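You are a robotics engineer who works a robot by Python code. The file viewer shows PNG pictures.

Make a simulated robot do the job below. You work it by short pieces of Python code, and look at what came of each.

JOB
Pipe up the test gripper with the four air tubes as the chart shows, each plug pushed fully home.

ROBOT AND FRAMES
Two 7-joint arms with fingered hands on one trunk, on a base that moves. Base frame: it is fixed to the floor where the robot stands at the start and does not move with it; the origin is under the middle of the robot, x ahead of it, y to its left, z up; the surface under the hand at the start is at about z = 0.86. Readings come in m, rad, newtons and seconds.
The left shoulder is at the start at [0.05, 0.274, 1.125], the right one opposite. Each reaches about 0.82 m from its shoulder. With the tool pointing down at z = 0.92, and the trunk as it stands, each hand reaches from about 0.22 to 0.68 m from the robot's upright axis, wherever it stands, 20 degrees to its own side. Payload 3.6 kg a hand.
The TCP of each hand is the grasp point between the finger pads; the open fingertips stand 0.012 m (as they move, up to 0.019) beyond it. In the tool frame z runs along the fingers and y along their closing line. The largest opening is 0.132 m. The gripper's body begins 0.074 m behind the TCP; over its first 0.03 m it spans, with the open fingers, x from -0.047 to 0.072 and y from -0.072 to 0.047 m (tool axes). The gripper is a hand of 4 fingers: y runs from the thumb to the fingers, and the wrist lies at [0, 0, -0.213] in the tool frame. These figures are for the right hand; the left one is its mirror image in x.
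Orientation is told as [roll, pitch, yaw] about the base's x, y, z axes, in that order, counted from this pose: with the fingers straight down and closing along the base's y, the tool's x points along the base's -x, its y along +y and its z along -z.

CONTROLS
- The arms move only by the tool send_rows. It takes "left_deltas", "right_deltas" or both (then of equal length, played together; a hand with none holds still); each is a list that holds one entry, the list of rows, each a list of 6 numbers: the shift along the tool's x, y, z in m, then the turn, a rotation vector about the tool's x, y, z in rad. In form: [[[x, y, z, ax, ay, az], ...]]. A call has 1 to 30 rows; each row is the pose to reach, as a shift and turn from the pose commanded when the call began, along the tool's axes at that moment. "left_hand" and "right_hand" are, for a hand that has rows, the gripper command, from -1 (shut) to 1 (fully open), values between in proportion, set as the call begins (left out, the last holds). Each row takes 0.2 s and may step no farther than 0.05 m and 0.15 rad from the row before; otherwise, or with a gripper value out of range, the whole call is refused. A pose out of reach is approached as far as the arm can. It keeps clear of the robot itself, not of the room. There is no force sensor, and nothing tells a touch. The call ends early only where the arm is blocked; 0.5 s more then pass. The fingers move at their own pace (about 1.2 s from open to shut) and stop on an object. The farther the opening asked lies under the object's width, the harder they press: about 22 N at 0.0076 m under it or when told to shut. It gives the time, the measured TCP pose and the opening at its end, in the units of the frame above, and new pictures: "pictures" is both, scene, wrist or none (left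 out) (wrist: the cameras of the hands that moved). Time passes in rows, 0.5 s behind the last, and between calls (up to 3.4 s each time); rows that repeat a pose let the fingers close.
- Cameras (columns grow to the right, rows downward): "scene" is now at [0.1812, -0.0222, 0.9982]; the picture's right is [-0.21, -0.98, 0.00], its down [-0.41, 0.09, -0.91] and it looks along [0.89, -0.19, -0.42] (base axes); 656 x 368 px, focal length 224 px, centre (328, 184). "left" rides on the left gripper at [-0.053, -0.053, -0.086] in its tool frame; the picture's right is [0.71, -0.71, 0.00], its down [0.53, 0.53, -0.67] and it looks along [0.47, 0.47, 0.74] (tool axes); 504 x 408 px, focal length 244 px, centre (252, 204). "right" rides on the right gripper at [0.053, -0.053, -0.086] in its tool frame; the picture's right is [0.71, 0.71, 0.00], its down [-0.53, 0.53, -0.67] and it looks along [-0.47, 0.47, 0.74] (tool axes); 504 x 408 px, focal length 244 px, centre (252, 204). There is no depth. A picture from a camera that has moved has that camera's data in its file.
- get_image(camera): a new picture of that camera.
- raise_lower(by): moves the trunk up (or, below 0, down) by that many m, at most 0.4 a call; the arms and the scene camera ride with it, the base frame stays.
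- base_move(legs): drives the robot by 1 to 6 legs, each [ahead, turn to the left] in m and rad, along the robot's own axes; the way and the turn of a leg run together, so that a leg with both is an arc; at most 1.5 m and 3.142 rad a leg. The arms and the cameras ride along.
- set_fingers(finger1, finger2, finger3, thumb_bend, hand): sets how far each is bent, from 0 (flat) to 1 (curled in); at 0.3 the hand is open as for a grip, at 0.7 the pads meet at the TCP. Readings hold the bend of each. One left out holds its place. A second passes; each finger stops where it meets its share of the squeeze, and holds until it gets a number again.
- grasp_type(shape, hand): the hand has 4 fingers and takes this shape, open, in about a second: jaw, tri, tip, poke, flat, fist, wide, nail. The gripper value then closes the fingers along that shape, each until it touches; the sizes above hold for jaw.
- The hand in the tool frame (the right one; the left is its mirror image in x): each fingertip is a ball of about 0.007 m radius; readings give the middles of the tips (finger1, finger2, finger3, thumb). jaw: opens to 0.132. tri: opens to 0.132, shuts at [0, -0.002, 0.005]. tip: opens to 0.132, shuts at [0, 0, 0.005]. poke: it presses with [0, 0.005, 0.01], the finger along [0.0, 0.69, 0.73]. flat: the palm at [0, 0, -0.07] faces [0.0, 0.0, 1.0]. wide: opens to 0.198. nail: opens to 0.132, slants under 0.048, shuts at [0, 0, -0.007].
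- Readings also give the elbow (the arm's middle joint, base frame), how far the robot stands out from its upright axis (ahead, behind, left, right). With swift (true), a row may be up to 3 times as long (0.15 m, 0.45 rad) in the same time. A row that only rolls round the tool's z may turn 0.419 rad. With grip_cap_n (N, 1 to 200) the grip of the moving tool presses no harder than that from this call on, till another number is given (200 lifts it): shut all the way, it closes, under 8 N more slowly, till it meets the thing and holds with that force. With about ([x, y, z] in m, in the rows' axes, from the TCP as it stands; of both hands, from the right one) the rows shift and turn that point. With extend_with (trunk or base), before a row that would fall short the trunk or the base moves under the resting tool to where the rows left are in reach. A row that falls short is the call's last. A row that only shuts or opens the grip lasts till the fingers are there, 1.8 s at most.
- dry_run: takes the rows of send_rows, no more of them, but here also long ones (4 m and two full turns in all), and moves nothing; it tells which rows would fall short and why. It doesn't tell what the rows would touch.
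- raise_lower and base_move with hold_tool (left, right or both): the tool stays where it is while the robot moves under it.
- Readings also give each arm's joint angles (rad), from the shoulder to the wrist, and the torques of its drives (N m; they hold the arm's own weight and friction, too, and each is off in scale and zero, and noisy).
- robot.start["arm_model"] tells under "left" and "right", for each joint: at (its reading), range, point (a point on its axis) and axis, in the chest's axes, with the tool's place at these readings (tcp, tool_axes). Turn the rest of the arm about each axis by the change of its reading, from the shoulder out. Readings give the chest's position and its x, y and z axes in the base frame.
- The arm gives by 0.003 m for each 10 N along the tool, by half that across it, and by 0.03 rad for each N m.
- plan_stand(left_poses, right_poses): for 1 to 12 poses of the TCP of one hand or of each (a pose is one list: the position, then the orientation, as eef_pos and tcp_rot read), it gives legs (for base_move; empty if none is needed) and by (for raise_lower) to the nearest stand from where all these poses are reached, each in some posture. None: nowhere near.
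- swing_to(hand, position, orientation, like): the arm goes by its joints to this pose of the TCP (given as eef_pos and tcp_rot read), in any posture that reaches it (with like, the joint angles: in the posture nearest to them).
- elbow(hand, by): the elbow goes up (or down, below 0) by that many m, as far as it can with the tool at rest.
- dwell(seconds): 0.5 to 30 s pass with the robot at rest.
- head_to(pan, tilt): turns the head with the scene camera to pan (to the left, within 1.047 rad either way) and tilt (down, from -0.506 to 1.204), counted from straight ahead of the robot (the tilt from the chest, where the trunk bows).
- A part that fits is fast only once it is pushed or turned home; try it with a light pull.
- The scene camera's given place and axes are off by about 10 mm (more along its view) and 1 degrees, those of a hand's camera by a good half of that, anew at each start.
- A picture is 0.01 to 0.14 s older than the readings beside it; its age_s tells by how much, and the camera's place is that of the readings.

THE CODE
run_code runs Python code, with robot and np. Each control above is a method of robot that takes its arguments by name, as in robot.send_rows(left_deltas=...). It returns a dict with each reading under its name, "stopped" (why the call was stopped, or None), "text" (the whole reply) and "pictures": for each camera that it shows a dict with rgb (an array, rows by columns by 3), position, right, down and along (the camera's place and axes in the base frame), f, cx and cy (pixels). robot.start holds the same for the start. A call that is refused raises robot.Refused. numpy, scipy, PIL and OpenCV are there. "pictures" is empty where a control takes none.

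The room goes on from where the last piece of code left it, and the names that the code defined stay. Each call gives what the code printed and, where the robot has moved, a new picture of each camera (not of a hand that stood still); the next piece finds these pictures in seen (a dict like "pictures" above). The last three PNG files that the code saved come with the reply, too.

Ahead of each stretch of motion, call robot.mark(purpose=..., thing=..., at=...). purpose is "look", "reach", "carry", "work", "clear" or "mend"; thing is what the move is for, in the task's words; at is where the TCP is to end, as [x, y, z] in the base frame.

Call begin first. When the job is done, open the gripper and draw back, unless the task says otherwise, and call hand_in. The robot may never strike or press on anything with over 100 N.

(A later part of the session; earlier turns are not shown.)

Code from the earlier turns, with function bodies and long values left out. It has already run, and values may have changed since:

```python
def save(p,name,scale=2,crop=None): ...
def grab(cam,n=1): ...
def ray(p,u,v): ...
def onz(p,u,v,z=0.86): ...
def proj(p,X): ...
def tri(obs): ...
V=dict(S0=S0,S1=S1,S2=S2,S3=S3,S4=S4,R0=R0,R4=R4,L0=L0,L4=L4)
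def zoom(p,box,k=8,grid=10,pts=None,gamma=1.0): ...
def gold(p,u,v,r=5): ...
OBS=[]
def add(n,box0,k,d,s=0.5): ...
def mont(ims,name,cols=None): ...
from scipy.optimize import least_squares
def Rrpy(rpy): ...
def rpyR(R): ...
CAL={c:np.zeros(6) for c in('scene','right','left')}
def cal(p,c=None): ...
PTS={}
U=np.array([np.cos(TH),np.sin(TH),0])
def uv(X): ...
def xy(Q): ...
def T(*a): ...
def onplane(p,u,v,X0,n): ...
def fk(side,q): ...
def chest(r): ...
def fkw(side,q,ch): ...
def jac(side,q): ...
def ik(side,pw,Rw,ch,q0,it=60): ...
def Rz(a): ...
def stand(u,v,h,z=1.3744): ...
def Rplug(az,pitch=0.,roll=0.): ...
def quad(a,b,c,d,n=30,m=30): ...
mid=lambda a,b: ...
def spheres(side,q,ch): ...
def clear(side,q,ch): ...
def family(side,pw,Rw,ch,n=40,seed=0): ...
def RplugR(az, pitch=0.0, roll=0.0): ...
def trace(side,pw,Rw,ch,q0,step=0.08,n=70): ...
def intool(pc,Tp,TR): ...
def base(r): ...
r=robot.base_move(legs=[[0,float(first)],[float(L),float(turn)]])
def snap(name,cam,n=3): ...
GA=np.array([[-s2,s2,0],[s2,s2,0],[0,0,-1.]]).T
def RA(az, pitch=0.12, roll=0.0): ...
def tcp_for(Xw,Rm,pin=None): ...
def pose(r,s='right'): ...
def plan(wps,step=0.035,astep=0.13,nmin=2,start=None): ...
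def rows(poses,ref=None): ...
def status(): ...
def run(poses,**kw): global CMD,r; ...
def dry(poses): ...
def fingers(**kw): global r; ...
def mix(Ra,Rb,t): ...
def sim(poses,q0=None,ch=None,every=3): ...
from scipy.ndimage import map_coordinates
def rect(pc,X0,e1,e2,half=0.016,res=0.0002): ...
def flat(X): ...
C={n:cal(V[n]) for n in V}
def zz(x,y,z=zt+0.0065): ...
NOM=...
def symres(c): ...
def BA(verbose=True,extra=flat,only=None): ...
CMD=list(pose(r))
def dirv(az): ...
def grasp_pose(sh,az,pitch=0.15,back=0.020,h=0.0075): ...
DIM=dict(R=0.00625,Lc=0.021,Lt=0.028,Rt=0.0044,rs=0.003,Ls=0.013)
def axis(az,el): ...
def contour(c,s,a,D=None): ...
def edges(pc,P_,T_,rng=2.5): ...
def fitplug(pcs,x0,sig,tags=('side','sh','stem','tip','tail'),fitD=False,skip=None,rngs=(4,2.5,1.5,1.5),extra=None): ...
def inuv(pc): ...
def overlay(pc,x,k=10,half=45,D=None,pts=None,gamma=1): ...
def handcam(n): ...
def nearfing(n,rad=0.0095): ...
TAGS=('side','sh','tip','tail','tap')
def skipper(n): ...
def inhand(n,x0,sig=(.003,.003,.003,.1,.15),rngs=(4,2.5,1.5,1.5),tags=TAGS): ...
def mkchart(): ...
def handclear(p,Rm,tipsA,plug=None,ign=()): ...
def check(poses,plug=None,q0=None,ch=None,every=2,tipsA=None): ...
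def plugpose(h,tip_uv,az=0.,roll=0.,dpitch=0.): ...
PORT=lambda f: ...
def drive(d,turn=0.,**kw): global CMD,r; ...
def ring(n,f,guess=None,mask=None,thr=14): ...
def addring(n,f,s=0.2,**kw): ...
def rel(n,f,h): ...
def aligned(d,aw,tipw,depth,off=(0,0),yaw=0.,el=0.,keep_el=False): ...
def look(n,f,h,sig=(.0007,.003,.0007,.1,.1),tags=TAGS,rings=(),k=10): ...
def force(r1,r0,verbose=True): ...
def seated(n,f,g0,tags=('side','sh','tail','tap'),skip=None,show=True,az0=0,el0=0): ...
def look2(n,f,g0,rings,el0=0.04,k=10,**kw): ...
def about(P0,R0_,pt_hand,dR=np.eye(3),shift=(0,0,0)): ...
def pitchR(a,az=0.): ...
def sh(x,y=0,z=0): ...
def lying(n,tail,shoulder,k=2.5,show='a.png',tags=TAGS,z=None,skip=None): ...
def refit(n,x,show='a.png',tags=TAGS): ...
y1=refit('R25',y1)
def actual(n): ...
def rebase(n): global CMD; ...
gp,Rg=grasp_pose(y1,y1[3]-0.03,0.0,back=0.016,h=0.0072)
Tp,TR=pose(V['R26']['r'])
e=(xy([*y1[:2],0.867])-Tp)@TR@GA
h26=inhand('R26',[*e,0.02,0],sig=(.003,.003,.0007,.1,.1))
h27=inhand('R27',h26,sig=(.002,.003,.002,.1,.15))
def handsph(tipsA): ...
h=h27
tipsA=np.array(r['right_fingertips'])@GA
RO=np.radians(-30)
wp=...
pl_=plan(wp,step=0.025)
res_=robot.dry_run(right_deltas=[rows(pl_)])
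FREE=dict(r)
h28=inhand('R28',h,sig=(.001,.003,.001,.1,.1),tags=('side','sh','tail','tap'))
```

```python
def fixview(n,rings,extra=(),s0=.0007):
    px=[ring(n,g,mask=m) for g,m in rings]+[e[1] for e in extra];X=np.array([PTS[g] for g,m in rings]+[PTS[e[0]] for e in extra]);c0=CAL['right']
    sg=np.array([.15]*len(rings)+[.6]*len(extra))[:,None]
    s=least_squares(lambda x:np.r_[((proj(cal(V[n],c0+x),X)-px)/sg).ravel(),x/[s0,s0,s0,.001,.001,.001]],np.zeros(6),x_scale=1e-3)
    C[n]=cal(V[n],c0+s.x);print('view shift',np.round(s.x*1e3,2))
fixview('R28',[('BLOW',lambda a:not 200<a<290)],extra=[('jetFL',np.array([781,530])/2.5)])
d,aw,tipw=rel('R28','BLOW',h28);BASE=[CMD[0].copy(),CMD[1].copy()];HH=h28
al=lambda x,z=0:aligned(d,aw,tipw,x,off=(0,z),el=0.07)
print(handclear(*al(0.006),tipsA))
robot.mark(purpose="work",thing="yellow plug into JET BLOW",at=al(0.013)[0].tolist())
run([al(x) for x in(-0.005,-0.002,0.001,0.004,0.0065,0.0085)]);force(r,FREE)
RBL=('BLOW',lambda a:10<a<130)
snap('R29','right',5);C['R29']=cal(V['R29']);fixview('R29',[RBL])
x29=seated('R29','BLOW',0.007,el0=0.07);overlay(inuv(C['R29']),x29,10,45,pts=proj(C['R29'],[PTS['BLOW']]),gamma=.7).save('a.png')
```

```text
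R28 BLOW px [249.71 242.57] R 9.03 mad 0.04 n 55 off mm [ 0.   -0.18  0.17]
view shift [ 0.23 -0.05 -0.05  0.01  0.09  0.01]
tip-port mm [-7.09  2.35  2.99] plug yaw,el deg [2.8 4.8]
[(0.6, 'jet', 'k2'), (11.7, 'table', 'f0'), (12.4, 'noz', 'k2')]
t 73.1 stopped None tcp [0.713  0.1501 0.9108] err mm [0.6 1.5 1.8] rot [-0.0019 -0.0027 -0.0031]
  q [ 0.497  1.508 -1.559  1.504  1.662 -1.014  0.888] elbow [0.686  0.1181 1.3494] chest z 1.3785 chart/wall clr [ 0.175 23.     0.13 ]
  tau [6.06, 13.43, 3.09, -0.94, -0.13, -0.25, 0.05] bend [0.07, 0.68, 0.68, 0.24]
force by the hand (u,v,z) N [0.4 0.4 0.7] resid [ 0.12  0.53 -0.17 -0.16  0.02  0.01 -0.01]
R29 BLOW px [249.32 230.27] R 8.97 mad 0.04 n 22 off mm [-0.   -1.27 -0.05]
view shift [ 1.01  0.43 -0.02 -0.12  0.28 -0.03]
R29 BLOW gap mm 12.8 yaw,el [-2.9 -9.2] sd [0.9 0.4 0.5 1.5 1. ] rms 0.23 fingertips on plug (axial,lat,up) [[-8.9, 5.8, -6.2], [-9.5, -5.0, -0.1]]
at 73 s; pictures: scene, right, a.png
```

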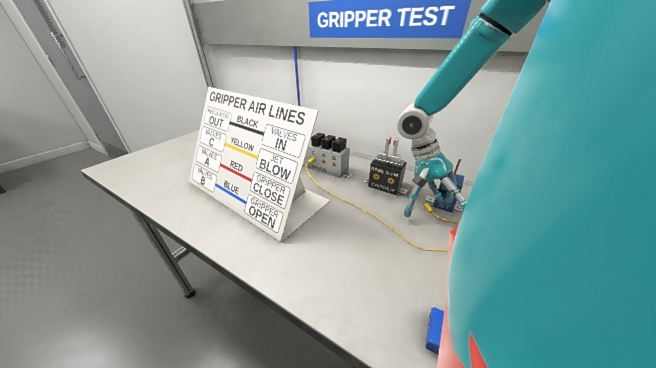

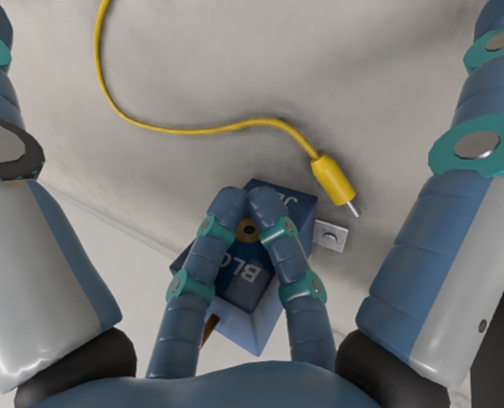

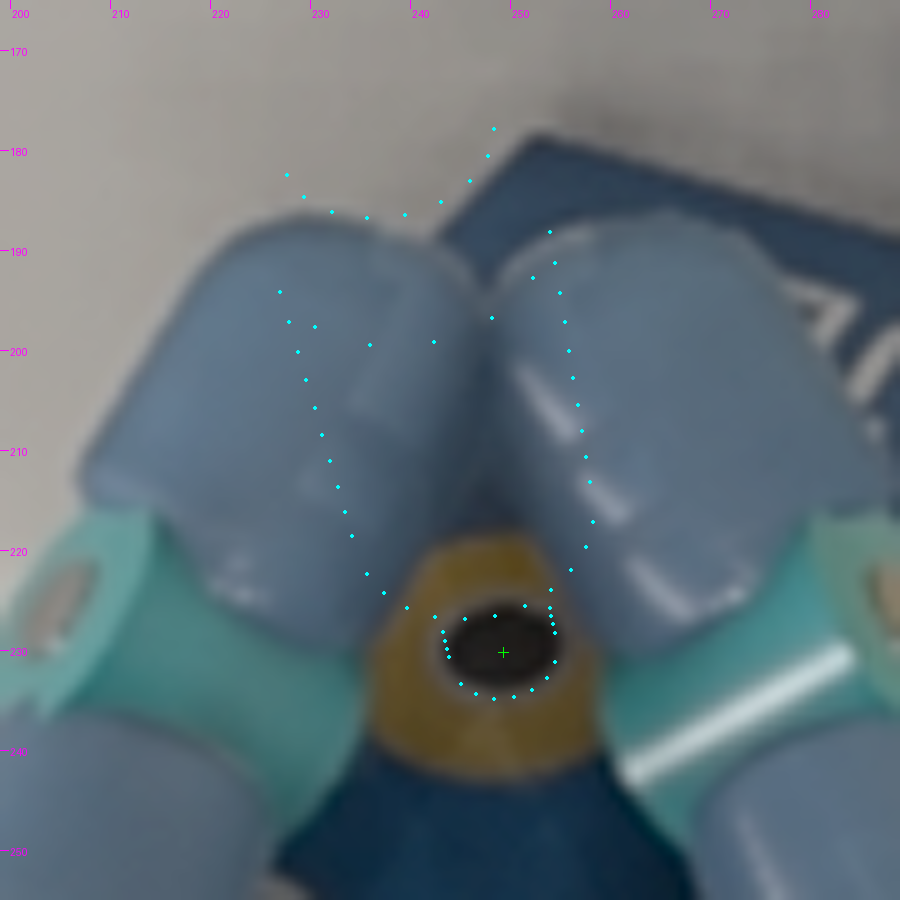

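```python
def tohand(n,Xw):
    hc=handcam(n);pc=C[n];Rc=np.stack([pc[k] for k in('right','down','along')],1);Rh=np.stack([hc[k] for k in('right','down','along')],1)
    return hc['position']+Rh@Rc.T@(Xw-pc['position']),Rh@Rc.T@U
add('R29',(0,0),1,dict(jetFL=(317.5,198),jetFR=(252.3,178.3)),0.5)
zoom(V['R29'],(160,110,380,365),5).save('a.png')
for n in('R28','R29'):
    X,a=tohand(n,PTS['BLOW']);tip=h28[:3]+0.013*axis(*h28[3:]);t=(X-tip)@a
    print(n,'port in hand',X*1e3,'axis',a,'tip minus port line',(tip+a*t-X)*1e3,'depth',-t*1e3)
print(r['right_fingertips'])
y1=lying('R29',(316,160),(346,199),k=1,show='b.png')
```

```text
R28 port in hand [ 43.5187   0.5644 -12.1921] axis [ 0.9984  0.0372 -0.0427] tip minus port line [0.1407 0.5391 3.7564] depth -7.089229949482284
R29 port in hand [28.3078  0.5448 -8.3597] axis [ 0.9972  0.0742 -0.0124] tip minus port line [ 0.0278 -0.319   0.3292] depth 8.269405257201349
[[0.0957, -0.0004, -0.0087], [0.0004, 0.0083, 0.0069], [-0.0089, 0.0001, 0.007], [0.0001, -0.0954, -0.0087]]
plug shoulder [0.7312 0.1855 0.8672] az 39.1 el -1.2 rms 0.20 picked len 28.0
at 73 s; pictures: a.png, b.png
```

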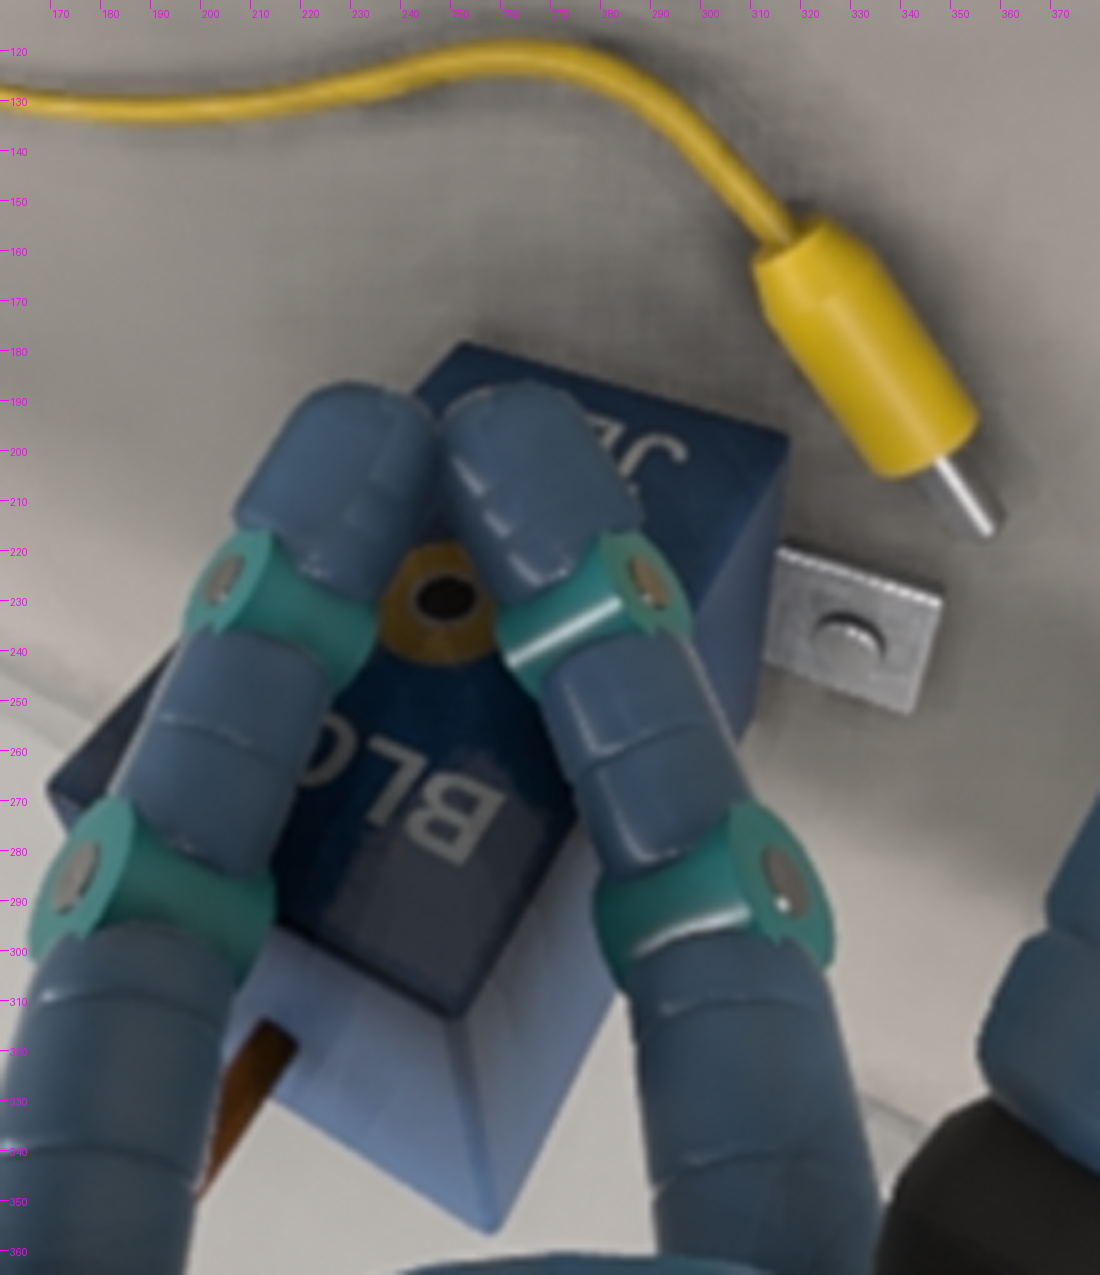

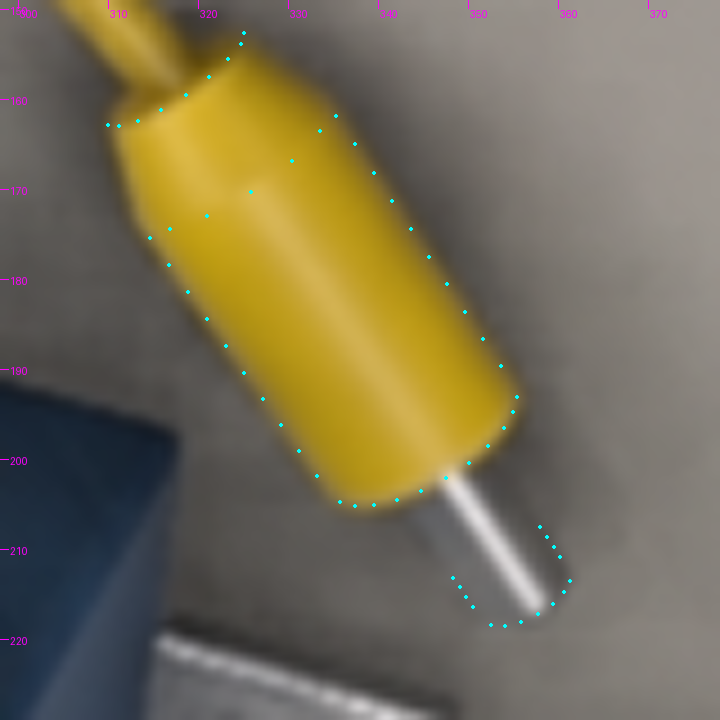

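```python
OBS[:]=[o for o in OBS if o[0]!='R29']
for a,b in((316,160),(300,141),(285,127),(265,121.5),(245,124),(220,130),(190,131),(160,129),(130,122),(108,98),(99,60),(101,20),(106,0)):
    print((a,b),uv(onz(C['R29'],a,b,0.8635)))
snap('S29','scene',4);zoom(V['S29'],(380,170,470,260),10).save('a.png')
```

```text
(316, 160) [0.7139 0.166  0.8635]
(300, 141) [0.7044 0.1561 0.8635]
(285, 127) [0.6979 0.1471 0.8635]
(265, 121.5) [0.6968 0.1349 0.8635]
(245, 124) [0.7004 0.1213 0.8635]
(220, 130) [0.7076 0.1015 0.8635]
(190, 131) [0.7131 0.0739 0.8635]
(160, 129) [0.7172 0.0416 0.8635]
(130, 122) [0.7172 0.0056 0.8635]
(108, 98) [ 0.6994 -0.011   0.8635]
(99, 60) [ 0.6716 -0.0003  0.8635]
(101, 20) [0.6488 0.0208 0.8635]
(106, 0) [0.6398 0.0331 0.8635]
at 73 s; pictures: a.png
```

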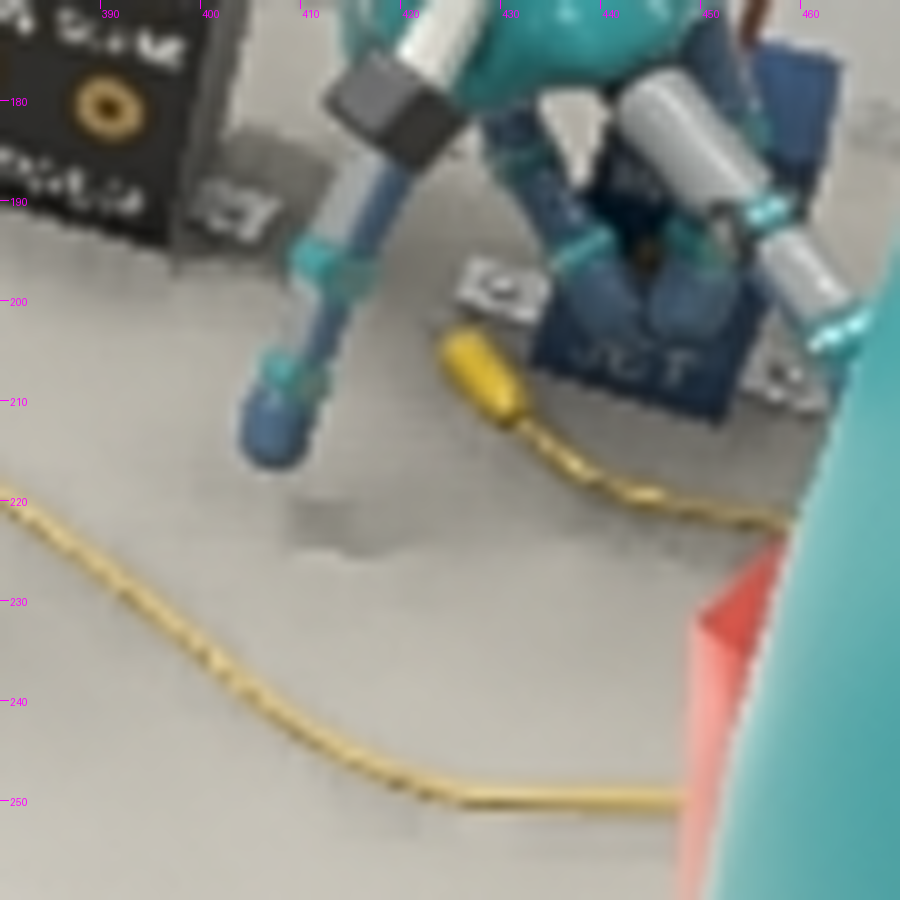

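```python
tipsA=np.array(r['right_fingertips'])@GA;FT=GA@np.array([0.0061,0,-0.007])
rebase('R29')
def ft(q,Rm): return (tcp_for(xy(q),Rm,FT),Rm)
Rk=RA(0,0.125)
wp=[ft([0.710,0.147,0.895],RA(0,0.11,-0.15)),ft([0.714,0.147,0.882],Rk),ft([0.7175,0.147,0.873],Rk),ft([0.7175,0.147,0.8682],Rk)]
pl_=plan(wp,step=0.012,astep=0.12);pl2=plan([ft([0.66,0.153,0.868],Rk)],step=0.012,start=pl_[-1])
tipsK=tipsA.copy();q=np.array(r['right_joint angles'])
for p_,R_ in pl_+pl2: print(uv(p_+R_@FT),handclear(p_,R_,tipsA))
```

```text
reading vs camera mm [ 0.7  1.1 -0.1]
[0.7154 0.1458 0.9045] [(3.4, 'jet', 'k2'), (10.3, 'noz', 'palm'), (16.6, 'table', 'f0')]
[0.7118 0.146  0.9023] [(7.3, 'jet', 'k2'), (8.3, 'noz', 'palm'), (20.5, 'table', 'f0')]
[0.7102 0.1465 0.8987] [(7.6, 'noz', 'palm'), (9.4, 'jet', 'k2'), (22.8, 'stalk', 'palm')]
[0.7101 0.147  0.8941] [(6.1, 'noz', 'palm'), (9.9, 'jet', 'k2'), (23.0, 'stalk', 'palm')]
[0.7134 0.1469 0.8839] [(4.7, 'noz', 'palm'), (7.2, 'jet', 'k2'), (15.6, 'table', 'f1')]
[0.7175 0.147  0.8733] [(0.9, 'noz', 'palm'), (3.1, 'jet', 'k2'), (5.1, 'table', 'f2')]
[0.7175 0.147  0.8682] [(0.0, 'table', 'f2'), (2.5, 'noz', 'palm'), (3.1, 'jet', 'k2')]
[0.7107 0.1477 0.8682] [(0.0, 'table', 'f2'), (8.8, 'noz', 'palm'), (9.9, 'jet', 'k2')]
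[0.6993 0.1489 0.8681] [(-0.0, 'table', 'f2'), (19.8, 'noz', 'palm'), (20.2, 'jet', 'palm')]
[0.6879 0.1501 0.8681] [(-0.1, 'table', 'f2'), (29.9, 'jet', 'palm'), (31.0, 'noz', 'palm')]
[0.6765 0.1513 0.8681] [(-0.1, 'table', 'f2'), (40.3, 'jet', 'palm'), (42.3, 'noz', 'palm')]
[0.6651 0.1525 0.868 ] [(-0.1, 'table', 'f2'), (51.1, 'jet', 'palm'), (53.7, 'noz', 'palm')]
[0.66  0.153 0.868] [(-0.2, 'table', 'f2'), (56.0, 'jet', 'palm'), (58.8, 'noz', 'palm')]
at 73 s; pictures: none, as the robot has not moved
```

```python
Rk=RA(0,0.135)
wp=[ft([0.708,0.146,0.895],RA(0,0.12,-0.2)),ft([0.711,0.146,0.882],Rk),ft([0.7148,0.146,0.874],Rk),ft([0.715,0.146,0.8683],Rk)]
pl_=plan(wp,step=0.014,astep=0.13);pl2=plan([ft([0.655,0.152,0.8683],Rk),ft([0.66,0.152,0.90],Rk)],step=0.016,start=pl_[-1])
print(min(handclear(p_,R_,tipsA,ign=('table',))[0] for p_,R_ in pl_+pl2))
robot.mark(purpose="mend",thing="dropped yellow plug: draw it clear of the jet",at=pl2[-1][0].tolist())
run(pl_+[pl_[-1]]+pl2)
snap('R30','right',5);C['R30']=cal(V['R30']);save(V['R30'],'a.png',2.5)
```

```text
(4.5, 'jet', 'k2')
t 76.5 stopped None tcp [0.6529 0.1505 0.9057] err mm [-0.1 -1.5 -0.4] rot [-0.0031  0.0008 -0.0023]
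  q [ 0.202  1.684 -1.447  2.025  0.637 -0.565  1.803] elbow [0.6981 0.0675 1.3885] chest z 1.3742 chart/wall clr [ 0.238 23.     0.141]
  tau [3.54, 12.49, 2.6, 0.53, 0.06, 0.03, 0.01] bend [0.07, 0.69, 0.68, 0.24]
at 77 s; pictures: scene, right, a.png
```

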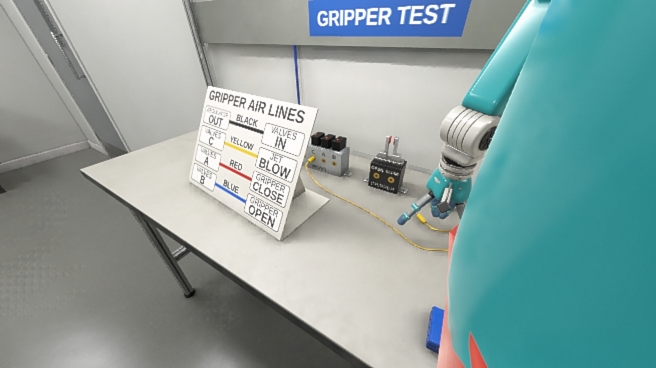

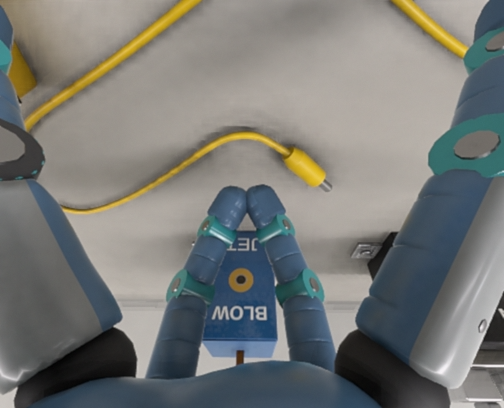

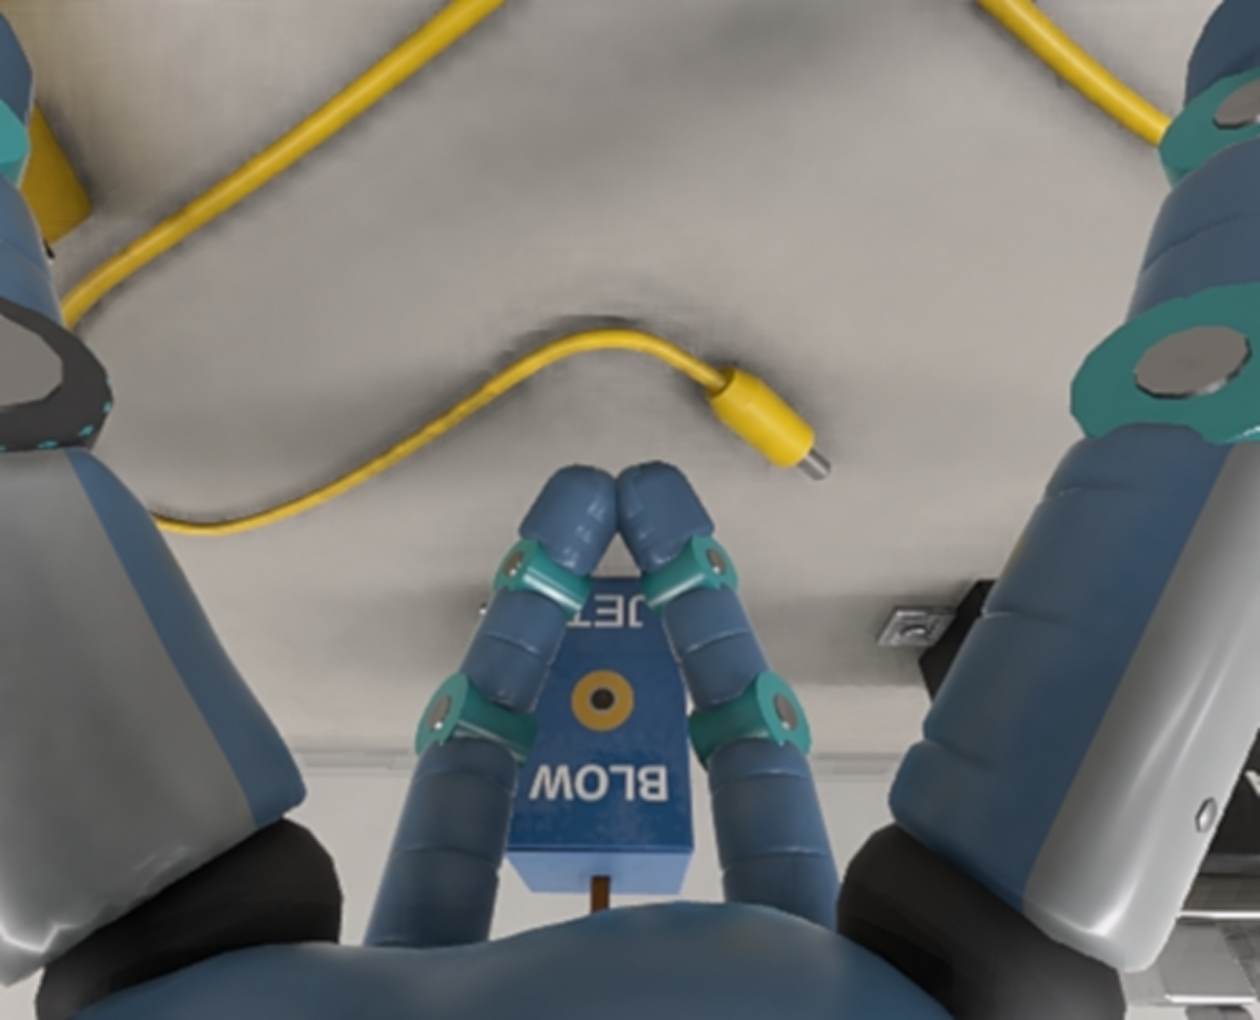

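```python
def fgap(n,rows_=(200,216)):
    im=V[n]['rgb'].astype(float);g=(im[...,0]-im[...,2])/(im.sum(-1)+20);best=[]
    xs=np.arange(228,268,0.05)
    for v in np.arange(*rows_,1.0):
        pr=map_coordinates(g,[np.full_like(xs,v-.5),xs-.5],order=1);th=(pr.max()+pr.min())/2;i=np.nonzero(pr>th)[0];best.append((xs[i[-1]]-xs[i[0]],xs[i[0]],xs[i[-1]],v))
    return np.round(min(best),2)
for n in('R10','R11','R12','R13','R14','R15','R16','R17','R26','R27','R28'):
    print(n,V[n]['r']['clock'],fgap(n),'widest at tail',[fgap(n,(v,v+1))[0] for v in(190,193,222)],V[n]['r']['right_bend'])
mont([zoom(V[n],(205,170,295,255),5.8,gamma=.7) for n in('R10','R11','R13','R26','R27','R28')],'a.png',3)
y1=lying('R30',(722,382),(797,449),show='b.png')
```

```text
R10 33.0 [ 18.05 235.95 254.   210.  ] widest at tail [np.float64(13.35), np.float64(17.6), np.float64(22.65)] [0.07, 0.64, 0.62, 0.21]
R11 34.5 [ 16.   237.15 253.15 209.  ] widest at tail [np.float64(11.75), np.float64(16.25), np.float64(21.1)] [0.07, 0.64, 0.61, 0.21]
R12 36.5 [ 16.2  237.35 253.55 208.  ] widest at tail [np.float64(11.8), np.float64(16.35), np.float64(21.85)] [0.07, 0.64, 0.61, 0.21]
R13 41.3 [ 14.75 238.35 253.1  208.  ] widest at tail [np.float64(11.6), np.float64(16.6), np.float64(19.15)] [0.07, 0.64, 0.62, 0.21]
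R14 42.6 [ 14.2  238.55 252.75 209.  ] widest at tail [np.float64(14.25), np.float64(17.85), np.float64(19.3)] [0.07, 0.64, 0.62, 0.21]
R15 43.6 [ 13.6 238.7 252.3 209. ] widest at tail [np.float64(17.25), np.float64(19.55), np.float64(18.9)] [0.07, 0.65, 0.61, 0.3]
R16 44.7 [ 11.7  239.95 251.65 208.  ] widest at tail [np.float64(24.15), np.float64(22.9), np.float64(19.35)] [0.07, 0.65, 0.62, 0.16]
R17 45.3 [ 12.25 239.7  251.95 207.  ] widest at tail [np.float64(22.65), np.float64(22.35), np.float64(19.1)] [0.07, 0.65, 0.62, 0.16]
R26 65.6 [ 19.8  237.45 257.25 211.  ] widest at tail [np.float64(27.55), np.float64(29.15), np.float64(23.0)] [0.07, 0.63, 0.63, 0.24]
R27 66.9 [ 19.  237.7 256.7 212. ] widest at tail [np.float64(21.85), np.float64(23.6), np.float64(22.85)] [0.07, 0.63, 0.63, 0.24]
R28 71.4 [ 17.25 238.7  255.95 211.  ] widest at tail [np.float64(23.15), np.float64(25.15), np.float64(21.8)] [0.07, 0.63, 0.63, 0.24]
plug shoulder [0.6751 0.1935 0.8669] az 46.0 el 0.0 rms 0.24 picked len 29.4
at 77 s; pictures: a.png, b.png
```

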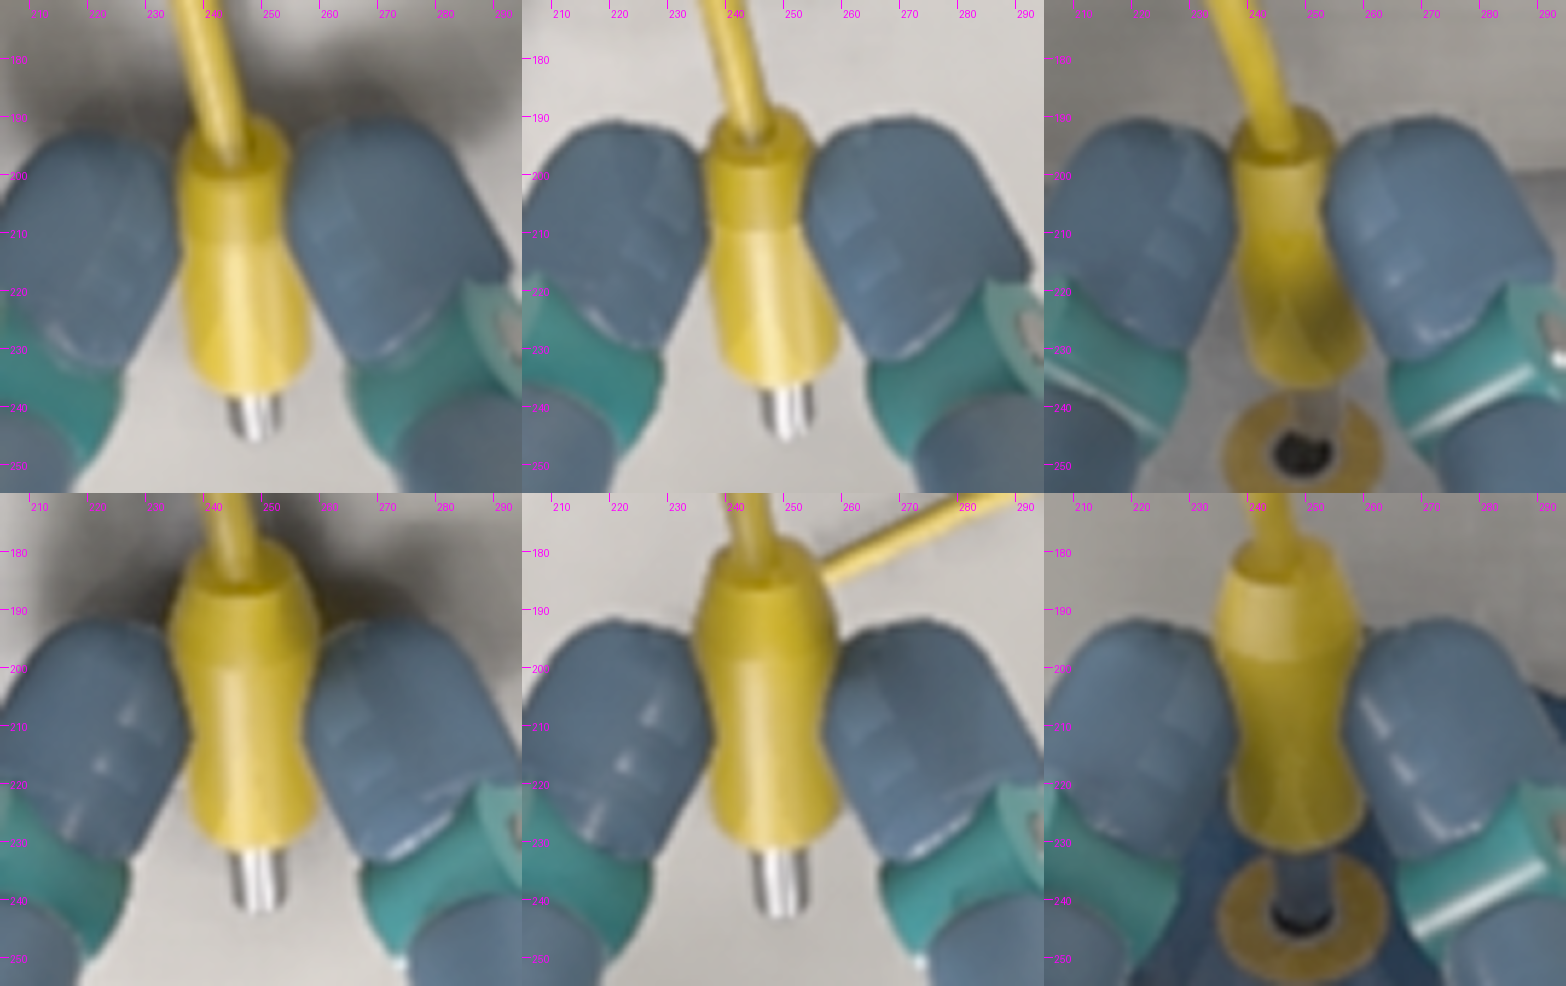

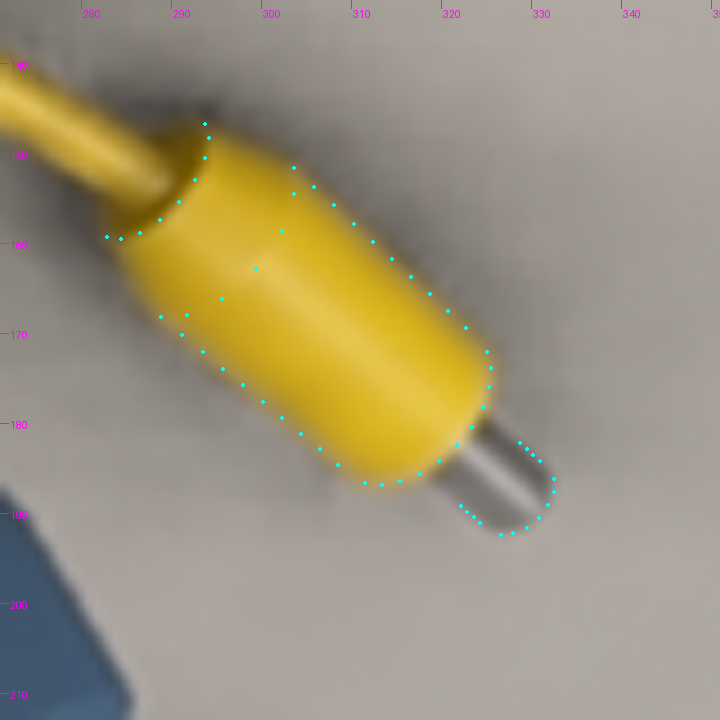

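```python
PIN=GA@np.array([0.01325,0,-0.005])
robot.mark(purpose="mend",thing="pick up the dropped yellow plug",at=grasp_pose(y1,y1[3],0.14,back=0.018)[0].tolist())
fingers(finger2=0.58,finger3=0.58);rebase('R30')
gp,Rg=grasp_pose(y1,y1[3],0.14,back=0.018,h=0.0072)
pl_=plan([(gp+[0,0,0.022],Rg)],step=0.02);check(pl_+[(gp,Rg)],every=2)
run(pl_)
snap('R31','right',5);C['R31']=cal(V['R31']);y1=refit('R31',y1);rebase('R31')
```

```text
None [0.07, 0.6, 0.59, 0.24] tips(n,l,up) mm [[-68.0, 67.4, 8.7], [16.3, 17.0, -4.5], [17.6, -17.0, -5.6], [-67.5, -67.4, 8.7]]
reading vs camera mm [-0.9 -1.1  0. ]
0  [ 0.21  1.68 -1.45  2.02  0.61 -0.55  1.74] [0.69 0.07 1.38] arm 238(23) [(33.1, 'table', 'f2'), (48.2, 'jet', 'k2')]
2  [ 0.23  1.67 -1.49  2.    0.54 -0.52  1.54] [0.69 0.07 1.38] arm 239(23) [(28.9, 'table', 'f2'), (41.5, 'jet', 'k2')]
4  [ 0.26  1.66 -1.53  1.98  0.48 -0.48  1.34] [0.69 0.07 1.38] arm 241(23) [(24.8, 'table', 'f2'), (37.5, 'jet', 'k2')]
6  [ 0.29  1.65 -1.56  1.96  0.44 -0.44  1.18] [0.69 0.07 1.38] arm 241(23) [(21.8, 'table', 'f2'), (36.4, 'jet', 'k2')]
7  [ 0.27  1.59 -1.56  1.89  0.42 -0.43  1.2 ] [0.69 0.08 1.36] arm 244(23) [(-0.2, 'table', 'f2'), (36.4, 'jet', 'k2')]
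t 79.7 stopped None tcp [0.6535 0.1698 0.8933] err mm [ 0.4 -0.8  0.2] rot [-0.0023 -0.0002 -0.0005]
  q [ 0.309  1.644 -1.595  1.955  0.429 -0.436  1.201] elbow [0.6943 0.0756 1.3808] chest z 1.3792 chart/wall clr [ 0.242 23.     0.141]
  tau [3.65, 12.6, 2.18, 0.97, 0.09, -0.11, 0.0] bend [0.07, 0.57, 0.57, 0.24]
plug shoulder [0.6744 0.1922 0.8672] az 46.2 el -0.6 rms 0.22 moved mm [-0.7 -1.4  0.3]
reading vs camera mm [ 0.1 -0.7  0.4]
at 80 s; pictures: scene, right, a.png
```

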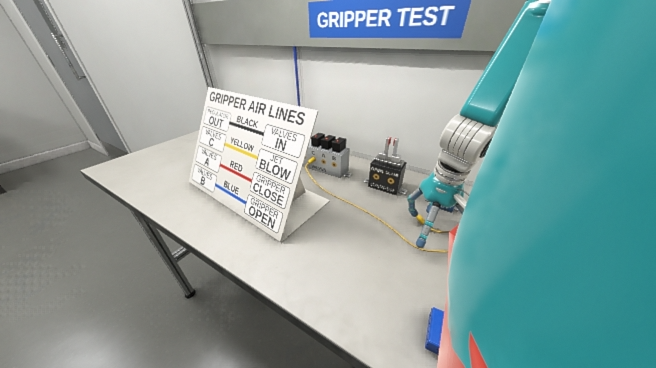

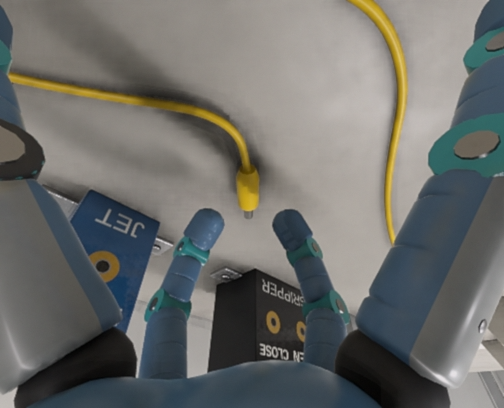

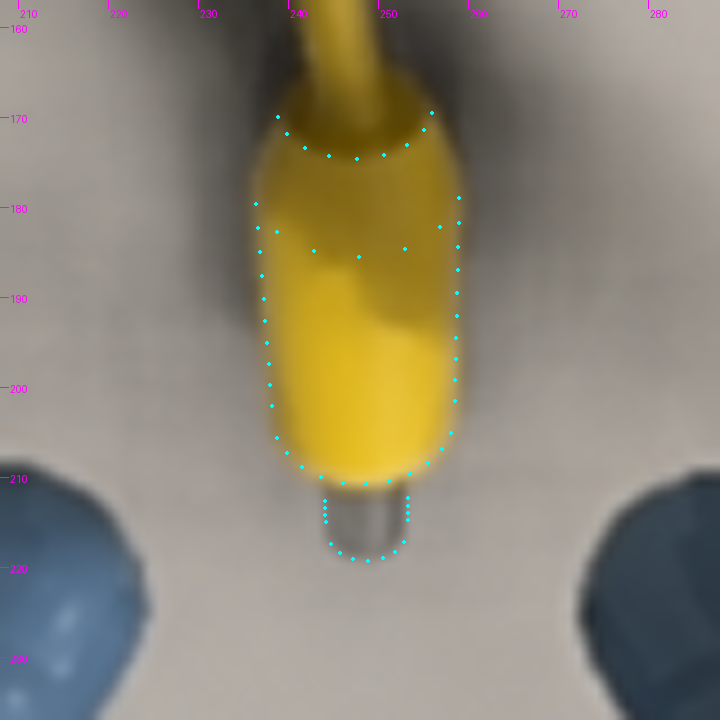

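```python
def held(n,x0,up=-0.0103,su=0.0007,tags=('side','sh','tail','tap'),rngs=(4,2.5,1.5,1.5),show='a.png',sig=(.004,.003,.004,.1,.15)):
    def ex(y):
        a=axis(*y[3:5]);return [((y[:3]+a*(0.011-y[0])/a[0])[2]-up)/su]
    o=fitplug([handcam(n)],x0,np.array(sig),tags=tags,skip=skipper(n),rngs=rngs,extra=ex);x=o[0]
    print(n,'shoulder mm',np.round(x[:3]*1e3,1),'yaw,el deg',np.round(np.degrees(x[3:]),1),'tip',np.round((x[:3]+DIM['Ls']*axis(*x[3:]))*1e3,1),'sd',np.round(o[2]*[1e3,1e3,1e3,57,57],1),'rms %.2f'%o[3],'tips',np.round(np.array(V[n]['r']['right_fingertips'])[1:3]@GA*1e3,1).tolist())
    if show: overlay(handcam(n),x,9,42,gamma=.75).save(show)
    return x
gp,Rg=grasp_pose(y1,y1[3],0.14,back=0.018,h=0.0072)
run(plan([(gp,Rg)],step=0.012))
fingers(finger2=0.70,finger3=0.70);status()
snap('R32','right',4);h=held('R32',[0.0293,0,-0.0125,0,-0.13],up=-0.0098,show='c.png')
```

```text
t 80.6 stopped None tcp [0.6503 0.1701 0.8709] err mm [-2.1  1.  -0.2] rot [-0.0013  0.0008 -0.0053]
  q [ 0.276  1.576 -1.578  1.89   0.391 -0.435  1.23 ] elbow [0.6899 0.0791 1.3562] chest z 1.3792 chart/wall clr [ 0.245 23.     0.142]
  tau [2.96, 12.13, 2.28, 1.1, -0.05, -0.11, 0.11] bend [0.07, 0.57, 0.57, 0.24]
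None [0.07, 0.6, 0.63, 0.24] tips(n,l,up) mm [[-68.0, 67.4, 8.7], [13.3, 13.4, -8.8], [10.6, -10.7, -9.2], [-67.5, -67.4, 8.7]]
t 81.8 stopped None tcp [0.6509 0.1715 0.8743] err mm [-1.5  2.3  3.2] rot [ 0.0077 -0.0011 -0.0024]
  q [ 0.272  1.587 -1.569  1.901  0.379 -0.436  1.239] elbow [0.6913 0.0783 1.3624] chest z 1.3778 chart/wall clr [ 0.244 23.     0.144]
  tau [0.34, 9.51, 0.17, 0.91, 0.35, -0.09, 0.12] bend [0.07, 0.6, 0.63, 0.24]
R32 shoulder mm [ 27.4   2.1 -12.4] yaw,el deg [ 2.8 -8.6] tip [ 40.2   2.8 -14.4] sd [0.8 0.1 0.7 1.4 0.7] rms 0.17 tips [[13.3, 13.4, -8.8], [10.6, -10.7, -9.2]]
at 82 s; pictures: scene, right, c.png
```

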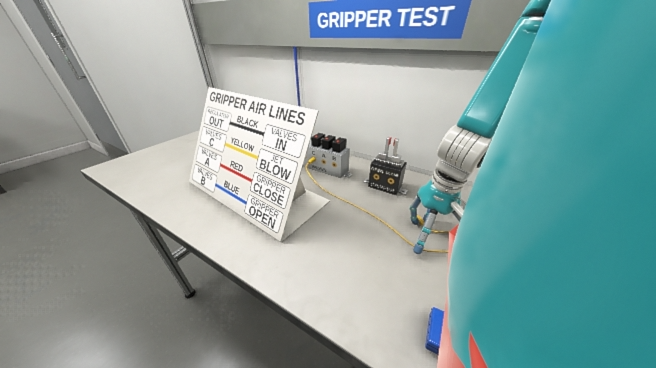

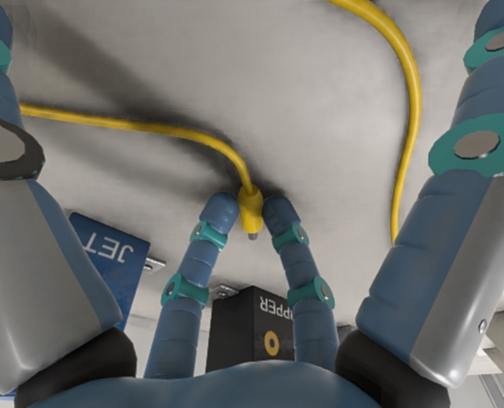

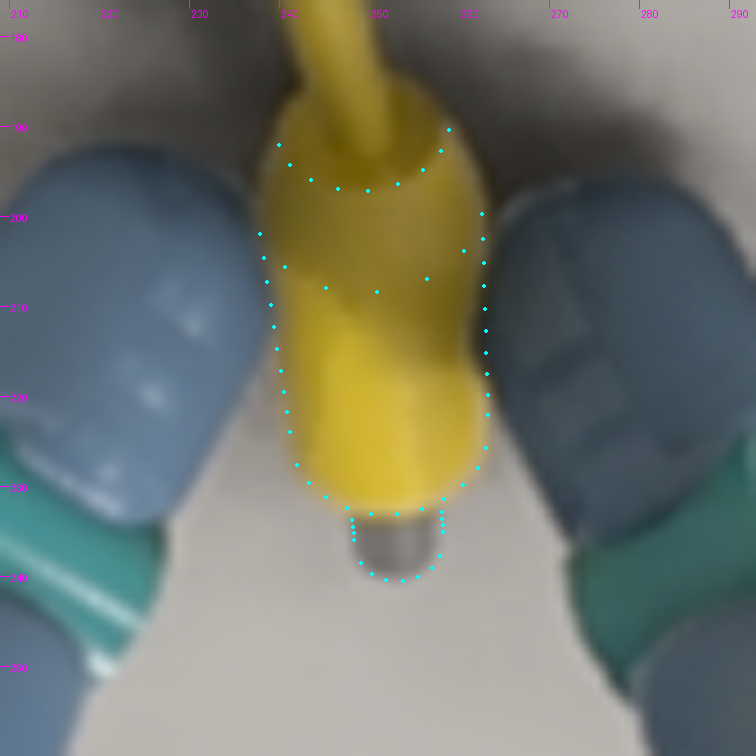

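```python
tipsA=np.array(r['right_fingertips'])@GA;RO=np.radians(-15)
robot.mark(purpose="carry",thing="yellow plug to JET BLOW",at=plugpose(h,PORT('BLOW'),0,RO)[0].tolist())
wp=[(CMD[0]+[0,0,0.025],CMD[1]),plugpose(h,[0.712,0.16,0.906],np.radians(15),RO*0.8),plugpose(h,PORT('BLOW')+[-0.009,0,0.0],0,RO)]
pl_=plan(wp,step=0.022);check(pl_,h,every=3)
for dep in(0.004,0.006): print(dep,handclear(*plugpose(h,PORT('BLOW')+[dep,0,0],0,RO),tipsA))
run(pl_);FREE=dict(r)
snap('R33','right',5);C['R33']=cal(V['R33'])
h33=held('R33',h,show=None)
fixview('R33',[('BLOW',lambda a:not 205<a<315)])
overlay(handcam('R33'),h33,10,50,pts=proj(C['R33'],[PTS['BLOW']]),gamma=.75).save('a.png')
d,aw,tipw=rel('R33','BLOW',h33)
```

```text
0  [ 0.29  1.62 -1.59  1.93  0.41 -0.43  1.21] [0.69 0.08 1.37] arm 243(23) [(11.0, 'table', 'f2'), (48.5, 'jet', 'k2')]
3  [ 0.37  1.67 -1.6   2.    0.67 -0.6   1.28] [0.69 0.08 1.39] arm 222(23) [(33.3, 'table', 'f1'), (46.3, 'jet', 'k2')]
6  [ 0.42  1.65 -1.59  1.93  0.98 -0.72  1.37] [0.69 0.09 1.38] arm 202(23) [(24.9, 'jet', 'plug'), (29.2, 'table', 'f0')]
8  [ 0.44  1.64 -1.59  1.84  1.18 -0.73  1.34] [0.69 0.09 1.38] arm 197(23) [(9.7, 'jet', 'plug'), (24.7, 'noz', 'palm')]
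0.004 [(9.3, 'jet', 'f1'), (12.6, 'noz', 'palm'), (25.1, 'table', 'f0')]
0.006 [(7.5, 'jet', 'f1'), (10.9, 'noz', 'palm'), (25.1, 'table', 'f0')]
t 84.6 stopped None tcp [0.689  0.1466 0.9121] err mm [-1.3  0.2 -0.5] rot [-0.0022  0.0023 -0.0031]
  q [ 0.401  1.642 -1.548  1.848  1.182 -0.744  1.344] elbow [0.6918 0.0914 1.3828] chest z 1.3788 chart/wall clr [ 0.198 23.     0.142]
  tau [4.22, 12.79, 2.7, 0.54, -0.05, -0.13, 0.07] bend [0.07, 0.61, 0.63, 0.24]
R33 shoulder mm [ 28.2   1.1 -15.7] yaw,el deg [  2.  -19.1] tip [ 40.5   1.5 -19.9] sd [1.5 0.2 1.3 1.5 0.8] rms 0.40 tips [[12.0, 12.0, -9.2], [11.3, -10.9, -9.5]]
R33 BLOW px [253.87 243.69] R 8.97 mad 0.03 n 51 off mm [-0.    0.23  0.28]
view shift [-0.14 -0.26  0.04  0.08 -0.05  0.01]
tip-port mm [-7.61 -2.54 -4.93] plug yaw,el deg [-3.7 -9.8]
at 85 s; pictures: scene, right, a.png
```

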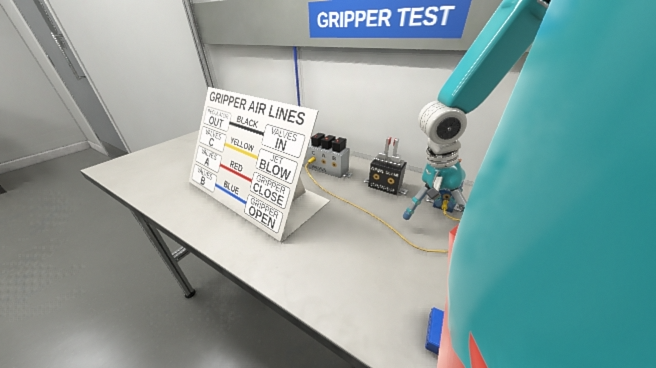

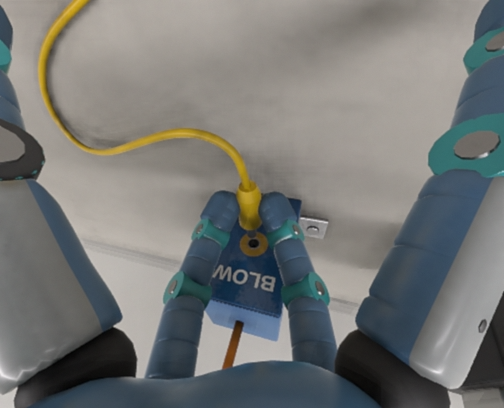

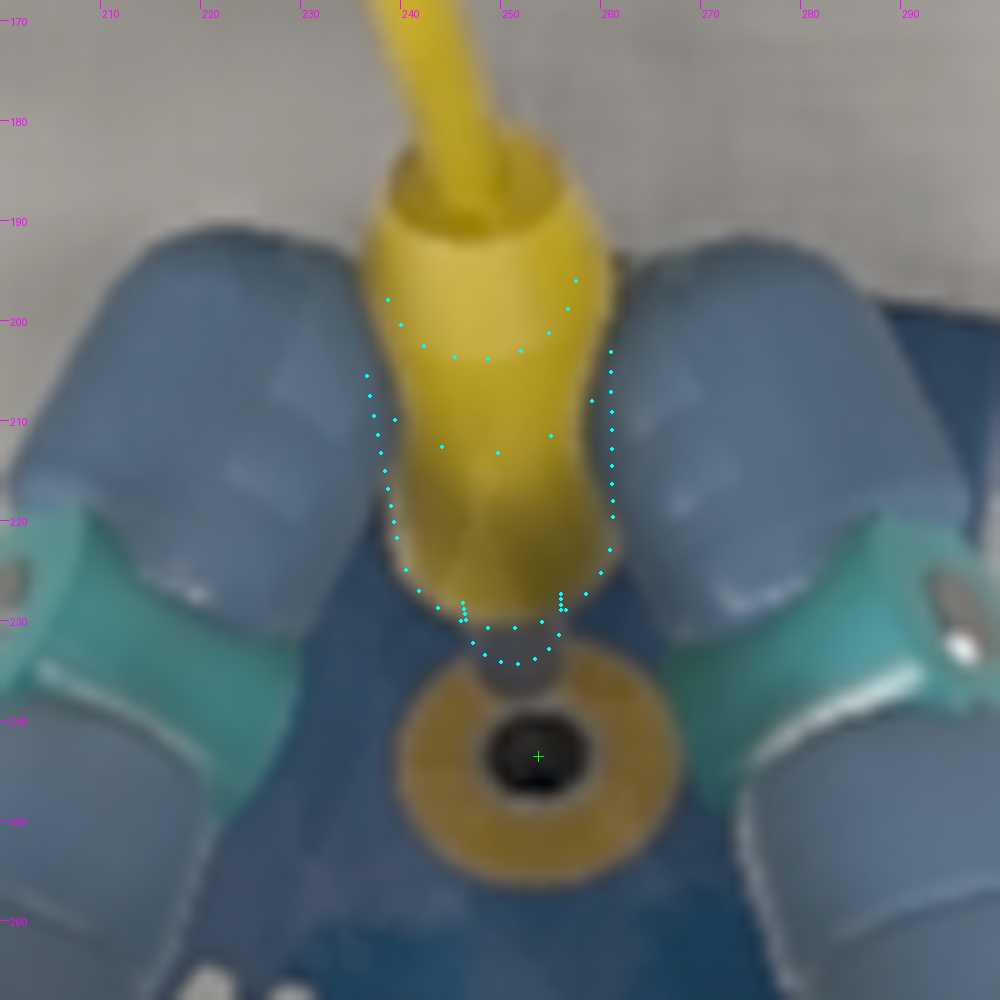

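```python
def init_h(n,tail,shd,up=-0.0103):
    hc=handcam(n)
    def res(y):
        P_,_,G=contour(hc['position'],y[:3],axis(*y[3:5]));px=proj(hc,P_);a=axis(*y[3:5])
        return np.r_[px[G=='tail'][4]-tail,px[G=='sh'][5]-shd,((y[:3]+a*(0.011-y[0])/a[0])[2]-up)/0.0005]
    return least_squares(res,[0.028,0,-0.012,0,-0.1],x_scale=[.001,.001,.001,.05,.05]).x
for up in(-0.0103,-0.012):
    h33=held('R33',init_h('R33',(247,192),(250.5,230.6),up),up=up,su=0.0005,rngs=(2,1.5,1.5),show=None,tags=TAGS);d,aw,tipw=rel('R33','BLOW',h33)
h33=held('R33',init_h('R33',(247,192),(250.5,230.6),-0.011),up=-0.011,su=0.001,rngs=(2,1.5,1.5),tags=TAGS);d,aw,tipw=rel('R33','BLOW',h33)
```

```text
R33 shoulder mm [ 24.7   1.3 -11.9] yaw,el deg [ 3.2 -7.2] tip [ 37.6   2.  -13.5] sd [0.6 0.1 0.5 0.9 0.5] rms 0.38 tips [[12.0, 12.0, -9.2], [11.3, -10.9, -9.5]]
tip-port mm [-11.4   -0.36   0.55] plug yaw,el deg [0.5 1.3]
R33 shoulder mm [ 26.7   1.2 -13.5] yaw,el deg [ 2.9 -5.8] tip [ 39.7   1.9 -14.8] sd [0.5 0.2 0.5 1.  0.5] rms 0.43 tips [[12.0, 12.0, -9.2], [11.3, -10.9, -9.5]]
tip-port mm [-9.2  -0.86 -0.31] plug yaw,el deg [0.6 2.7]
R33 shoulder mm [ 25.    1.3 -12.1] yaw,el deg [ 3.2 -7.1] tip [ 37.9   2.  -13.7] sd [1.2 0.1 1.1 0.9 0.7] rms 0.40 tips [[12.0, 12.0, -9.2], [11.3, -10.9, -9.5]]
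tip-port mm [-11.12  -0.41   0.41] plug yaw,el deg [0.6 1.4]
at 85 s; pictures: a.png
```

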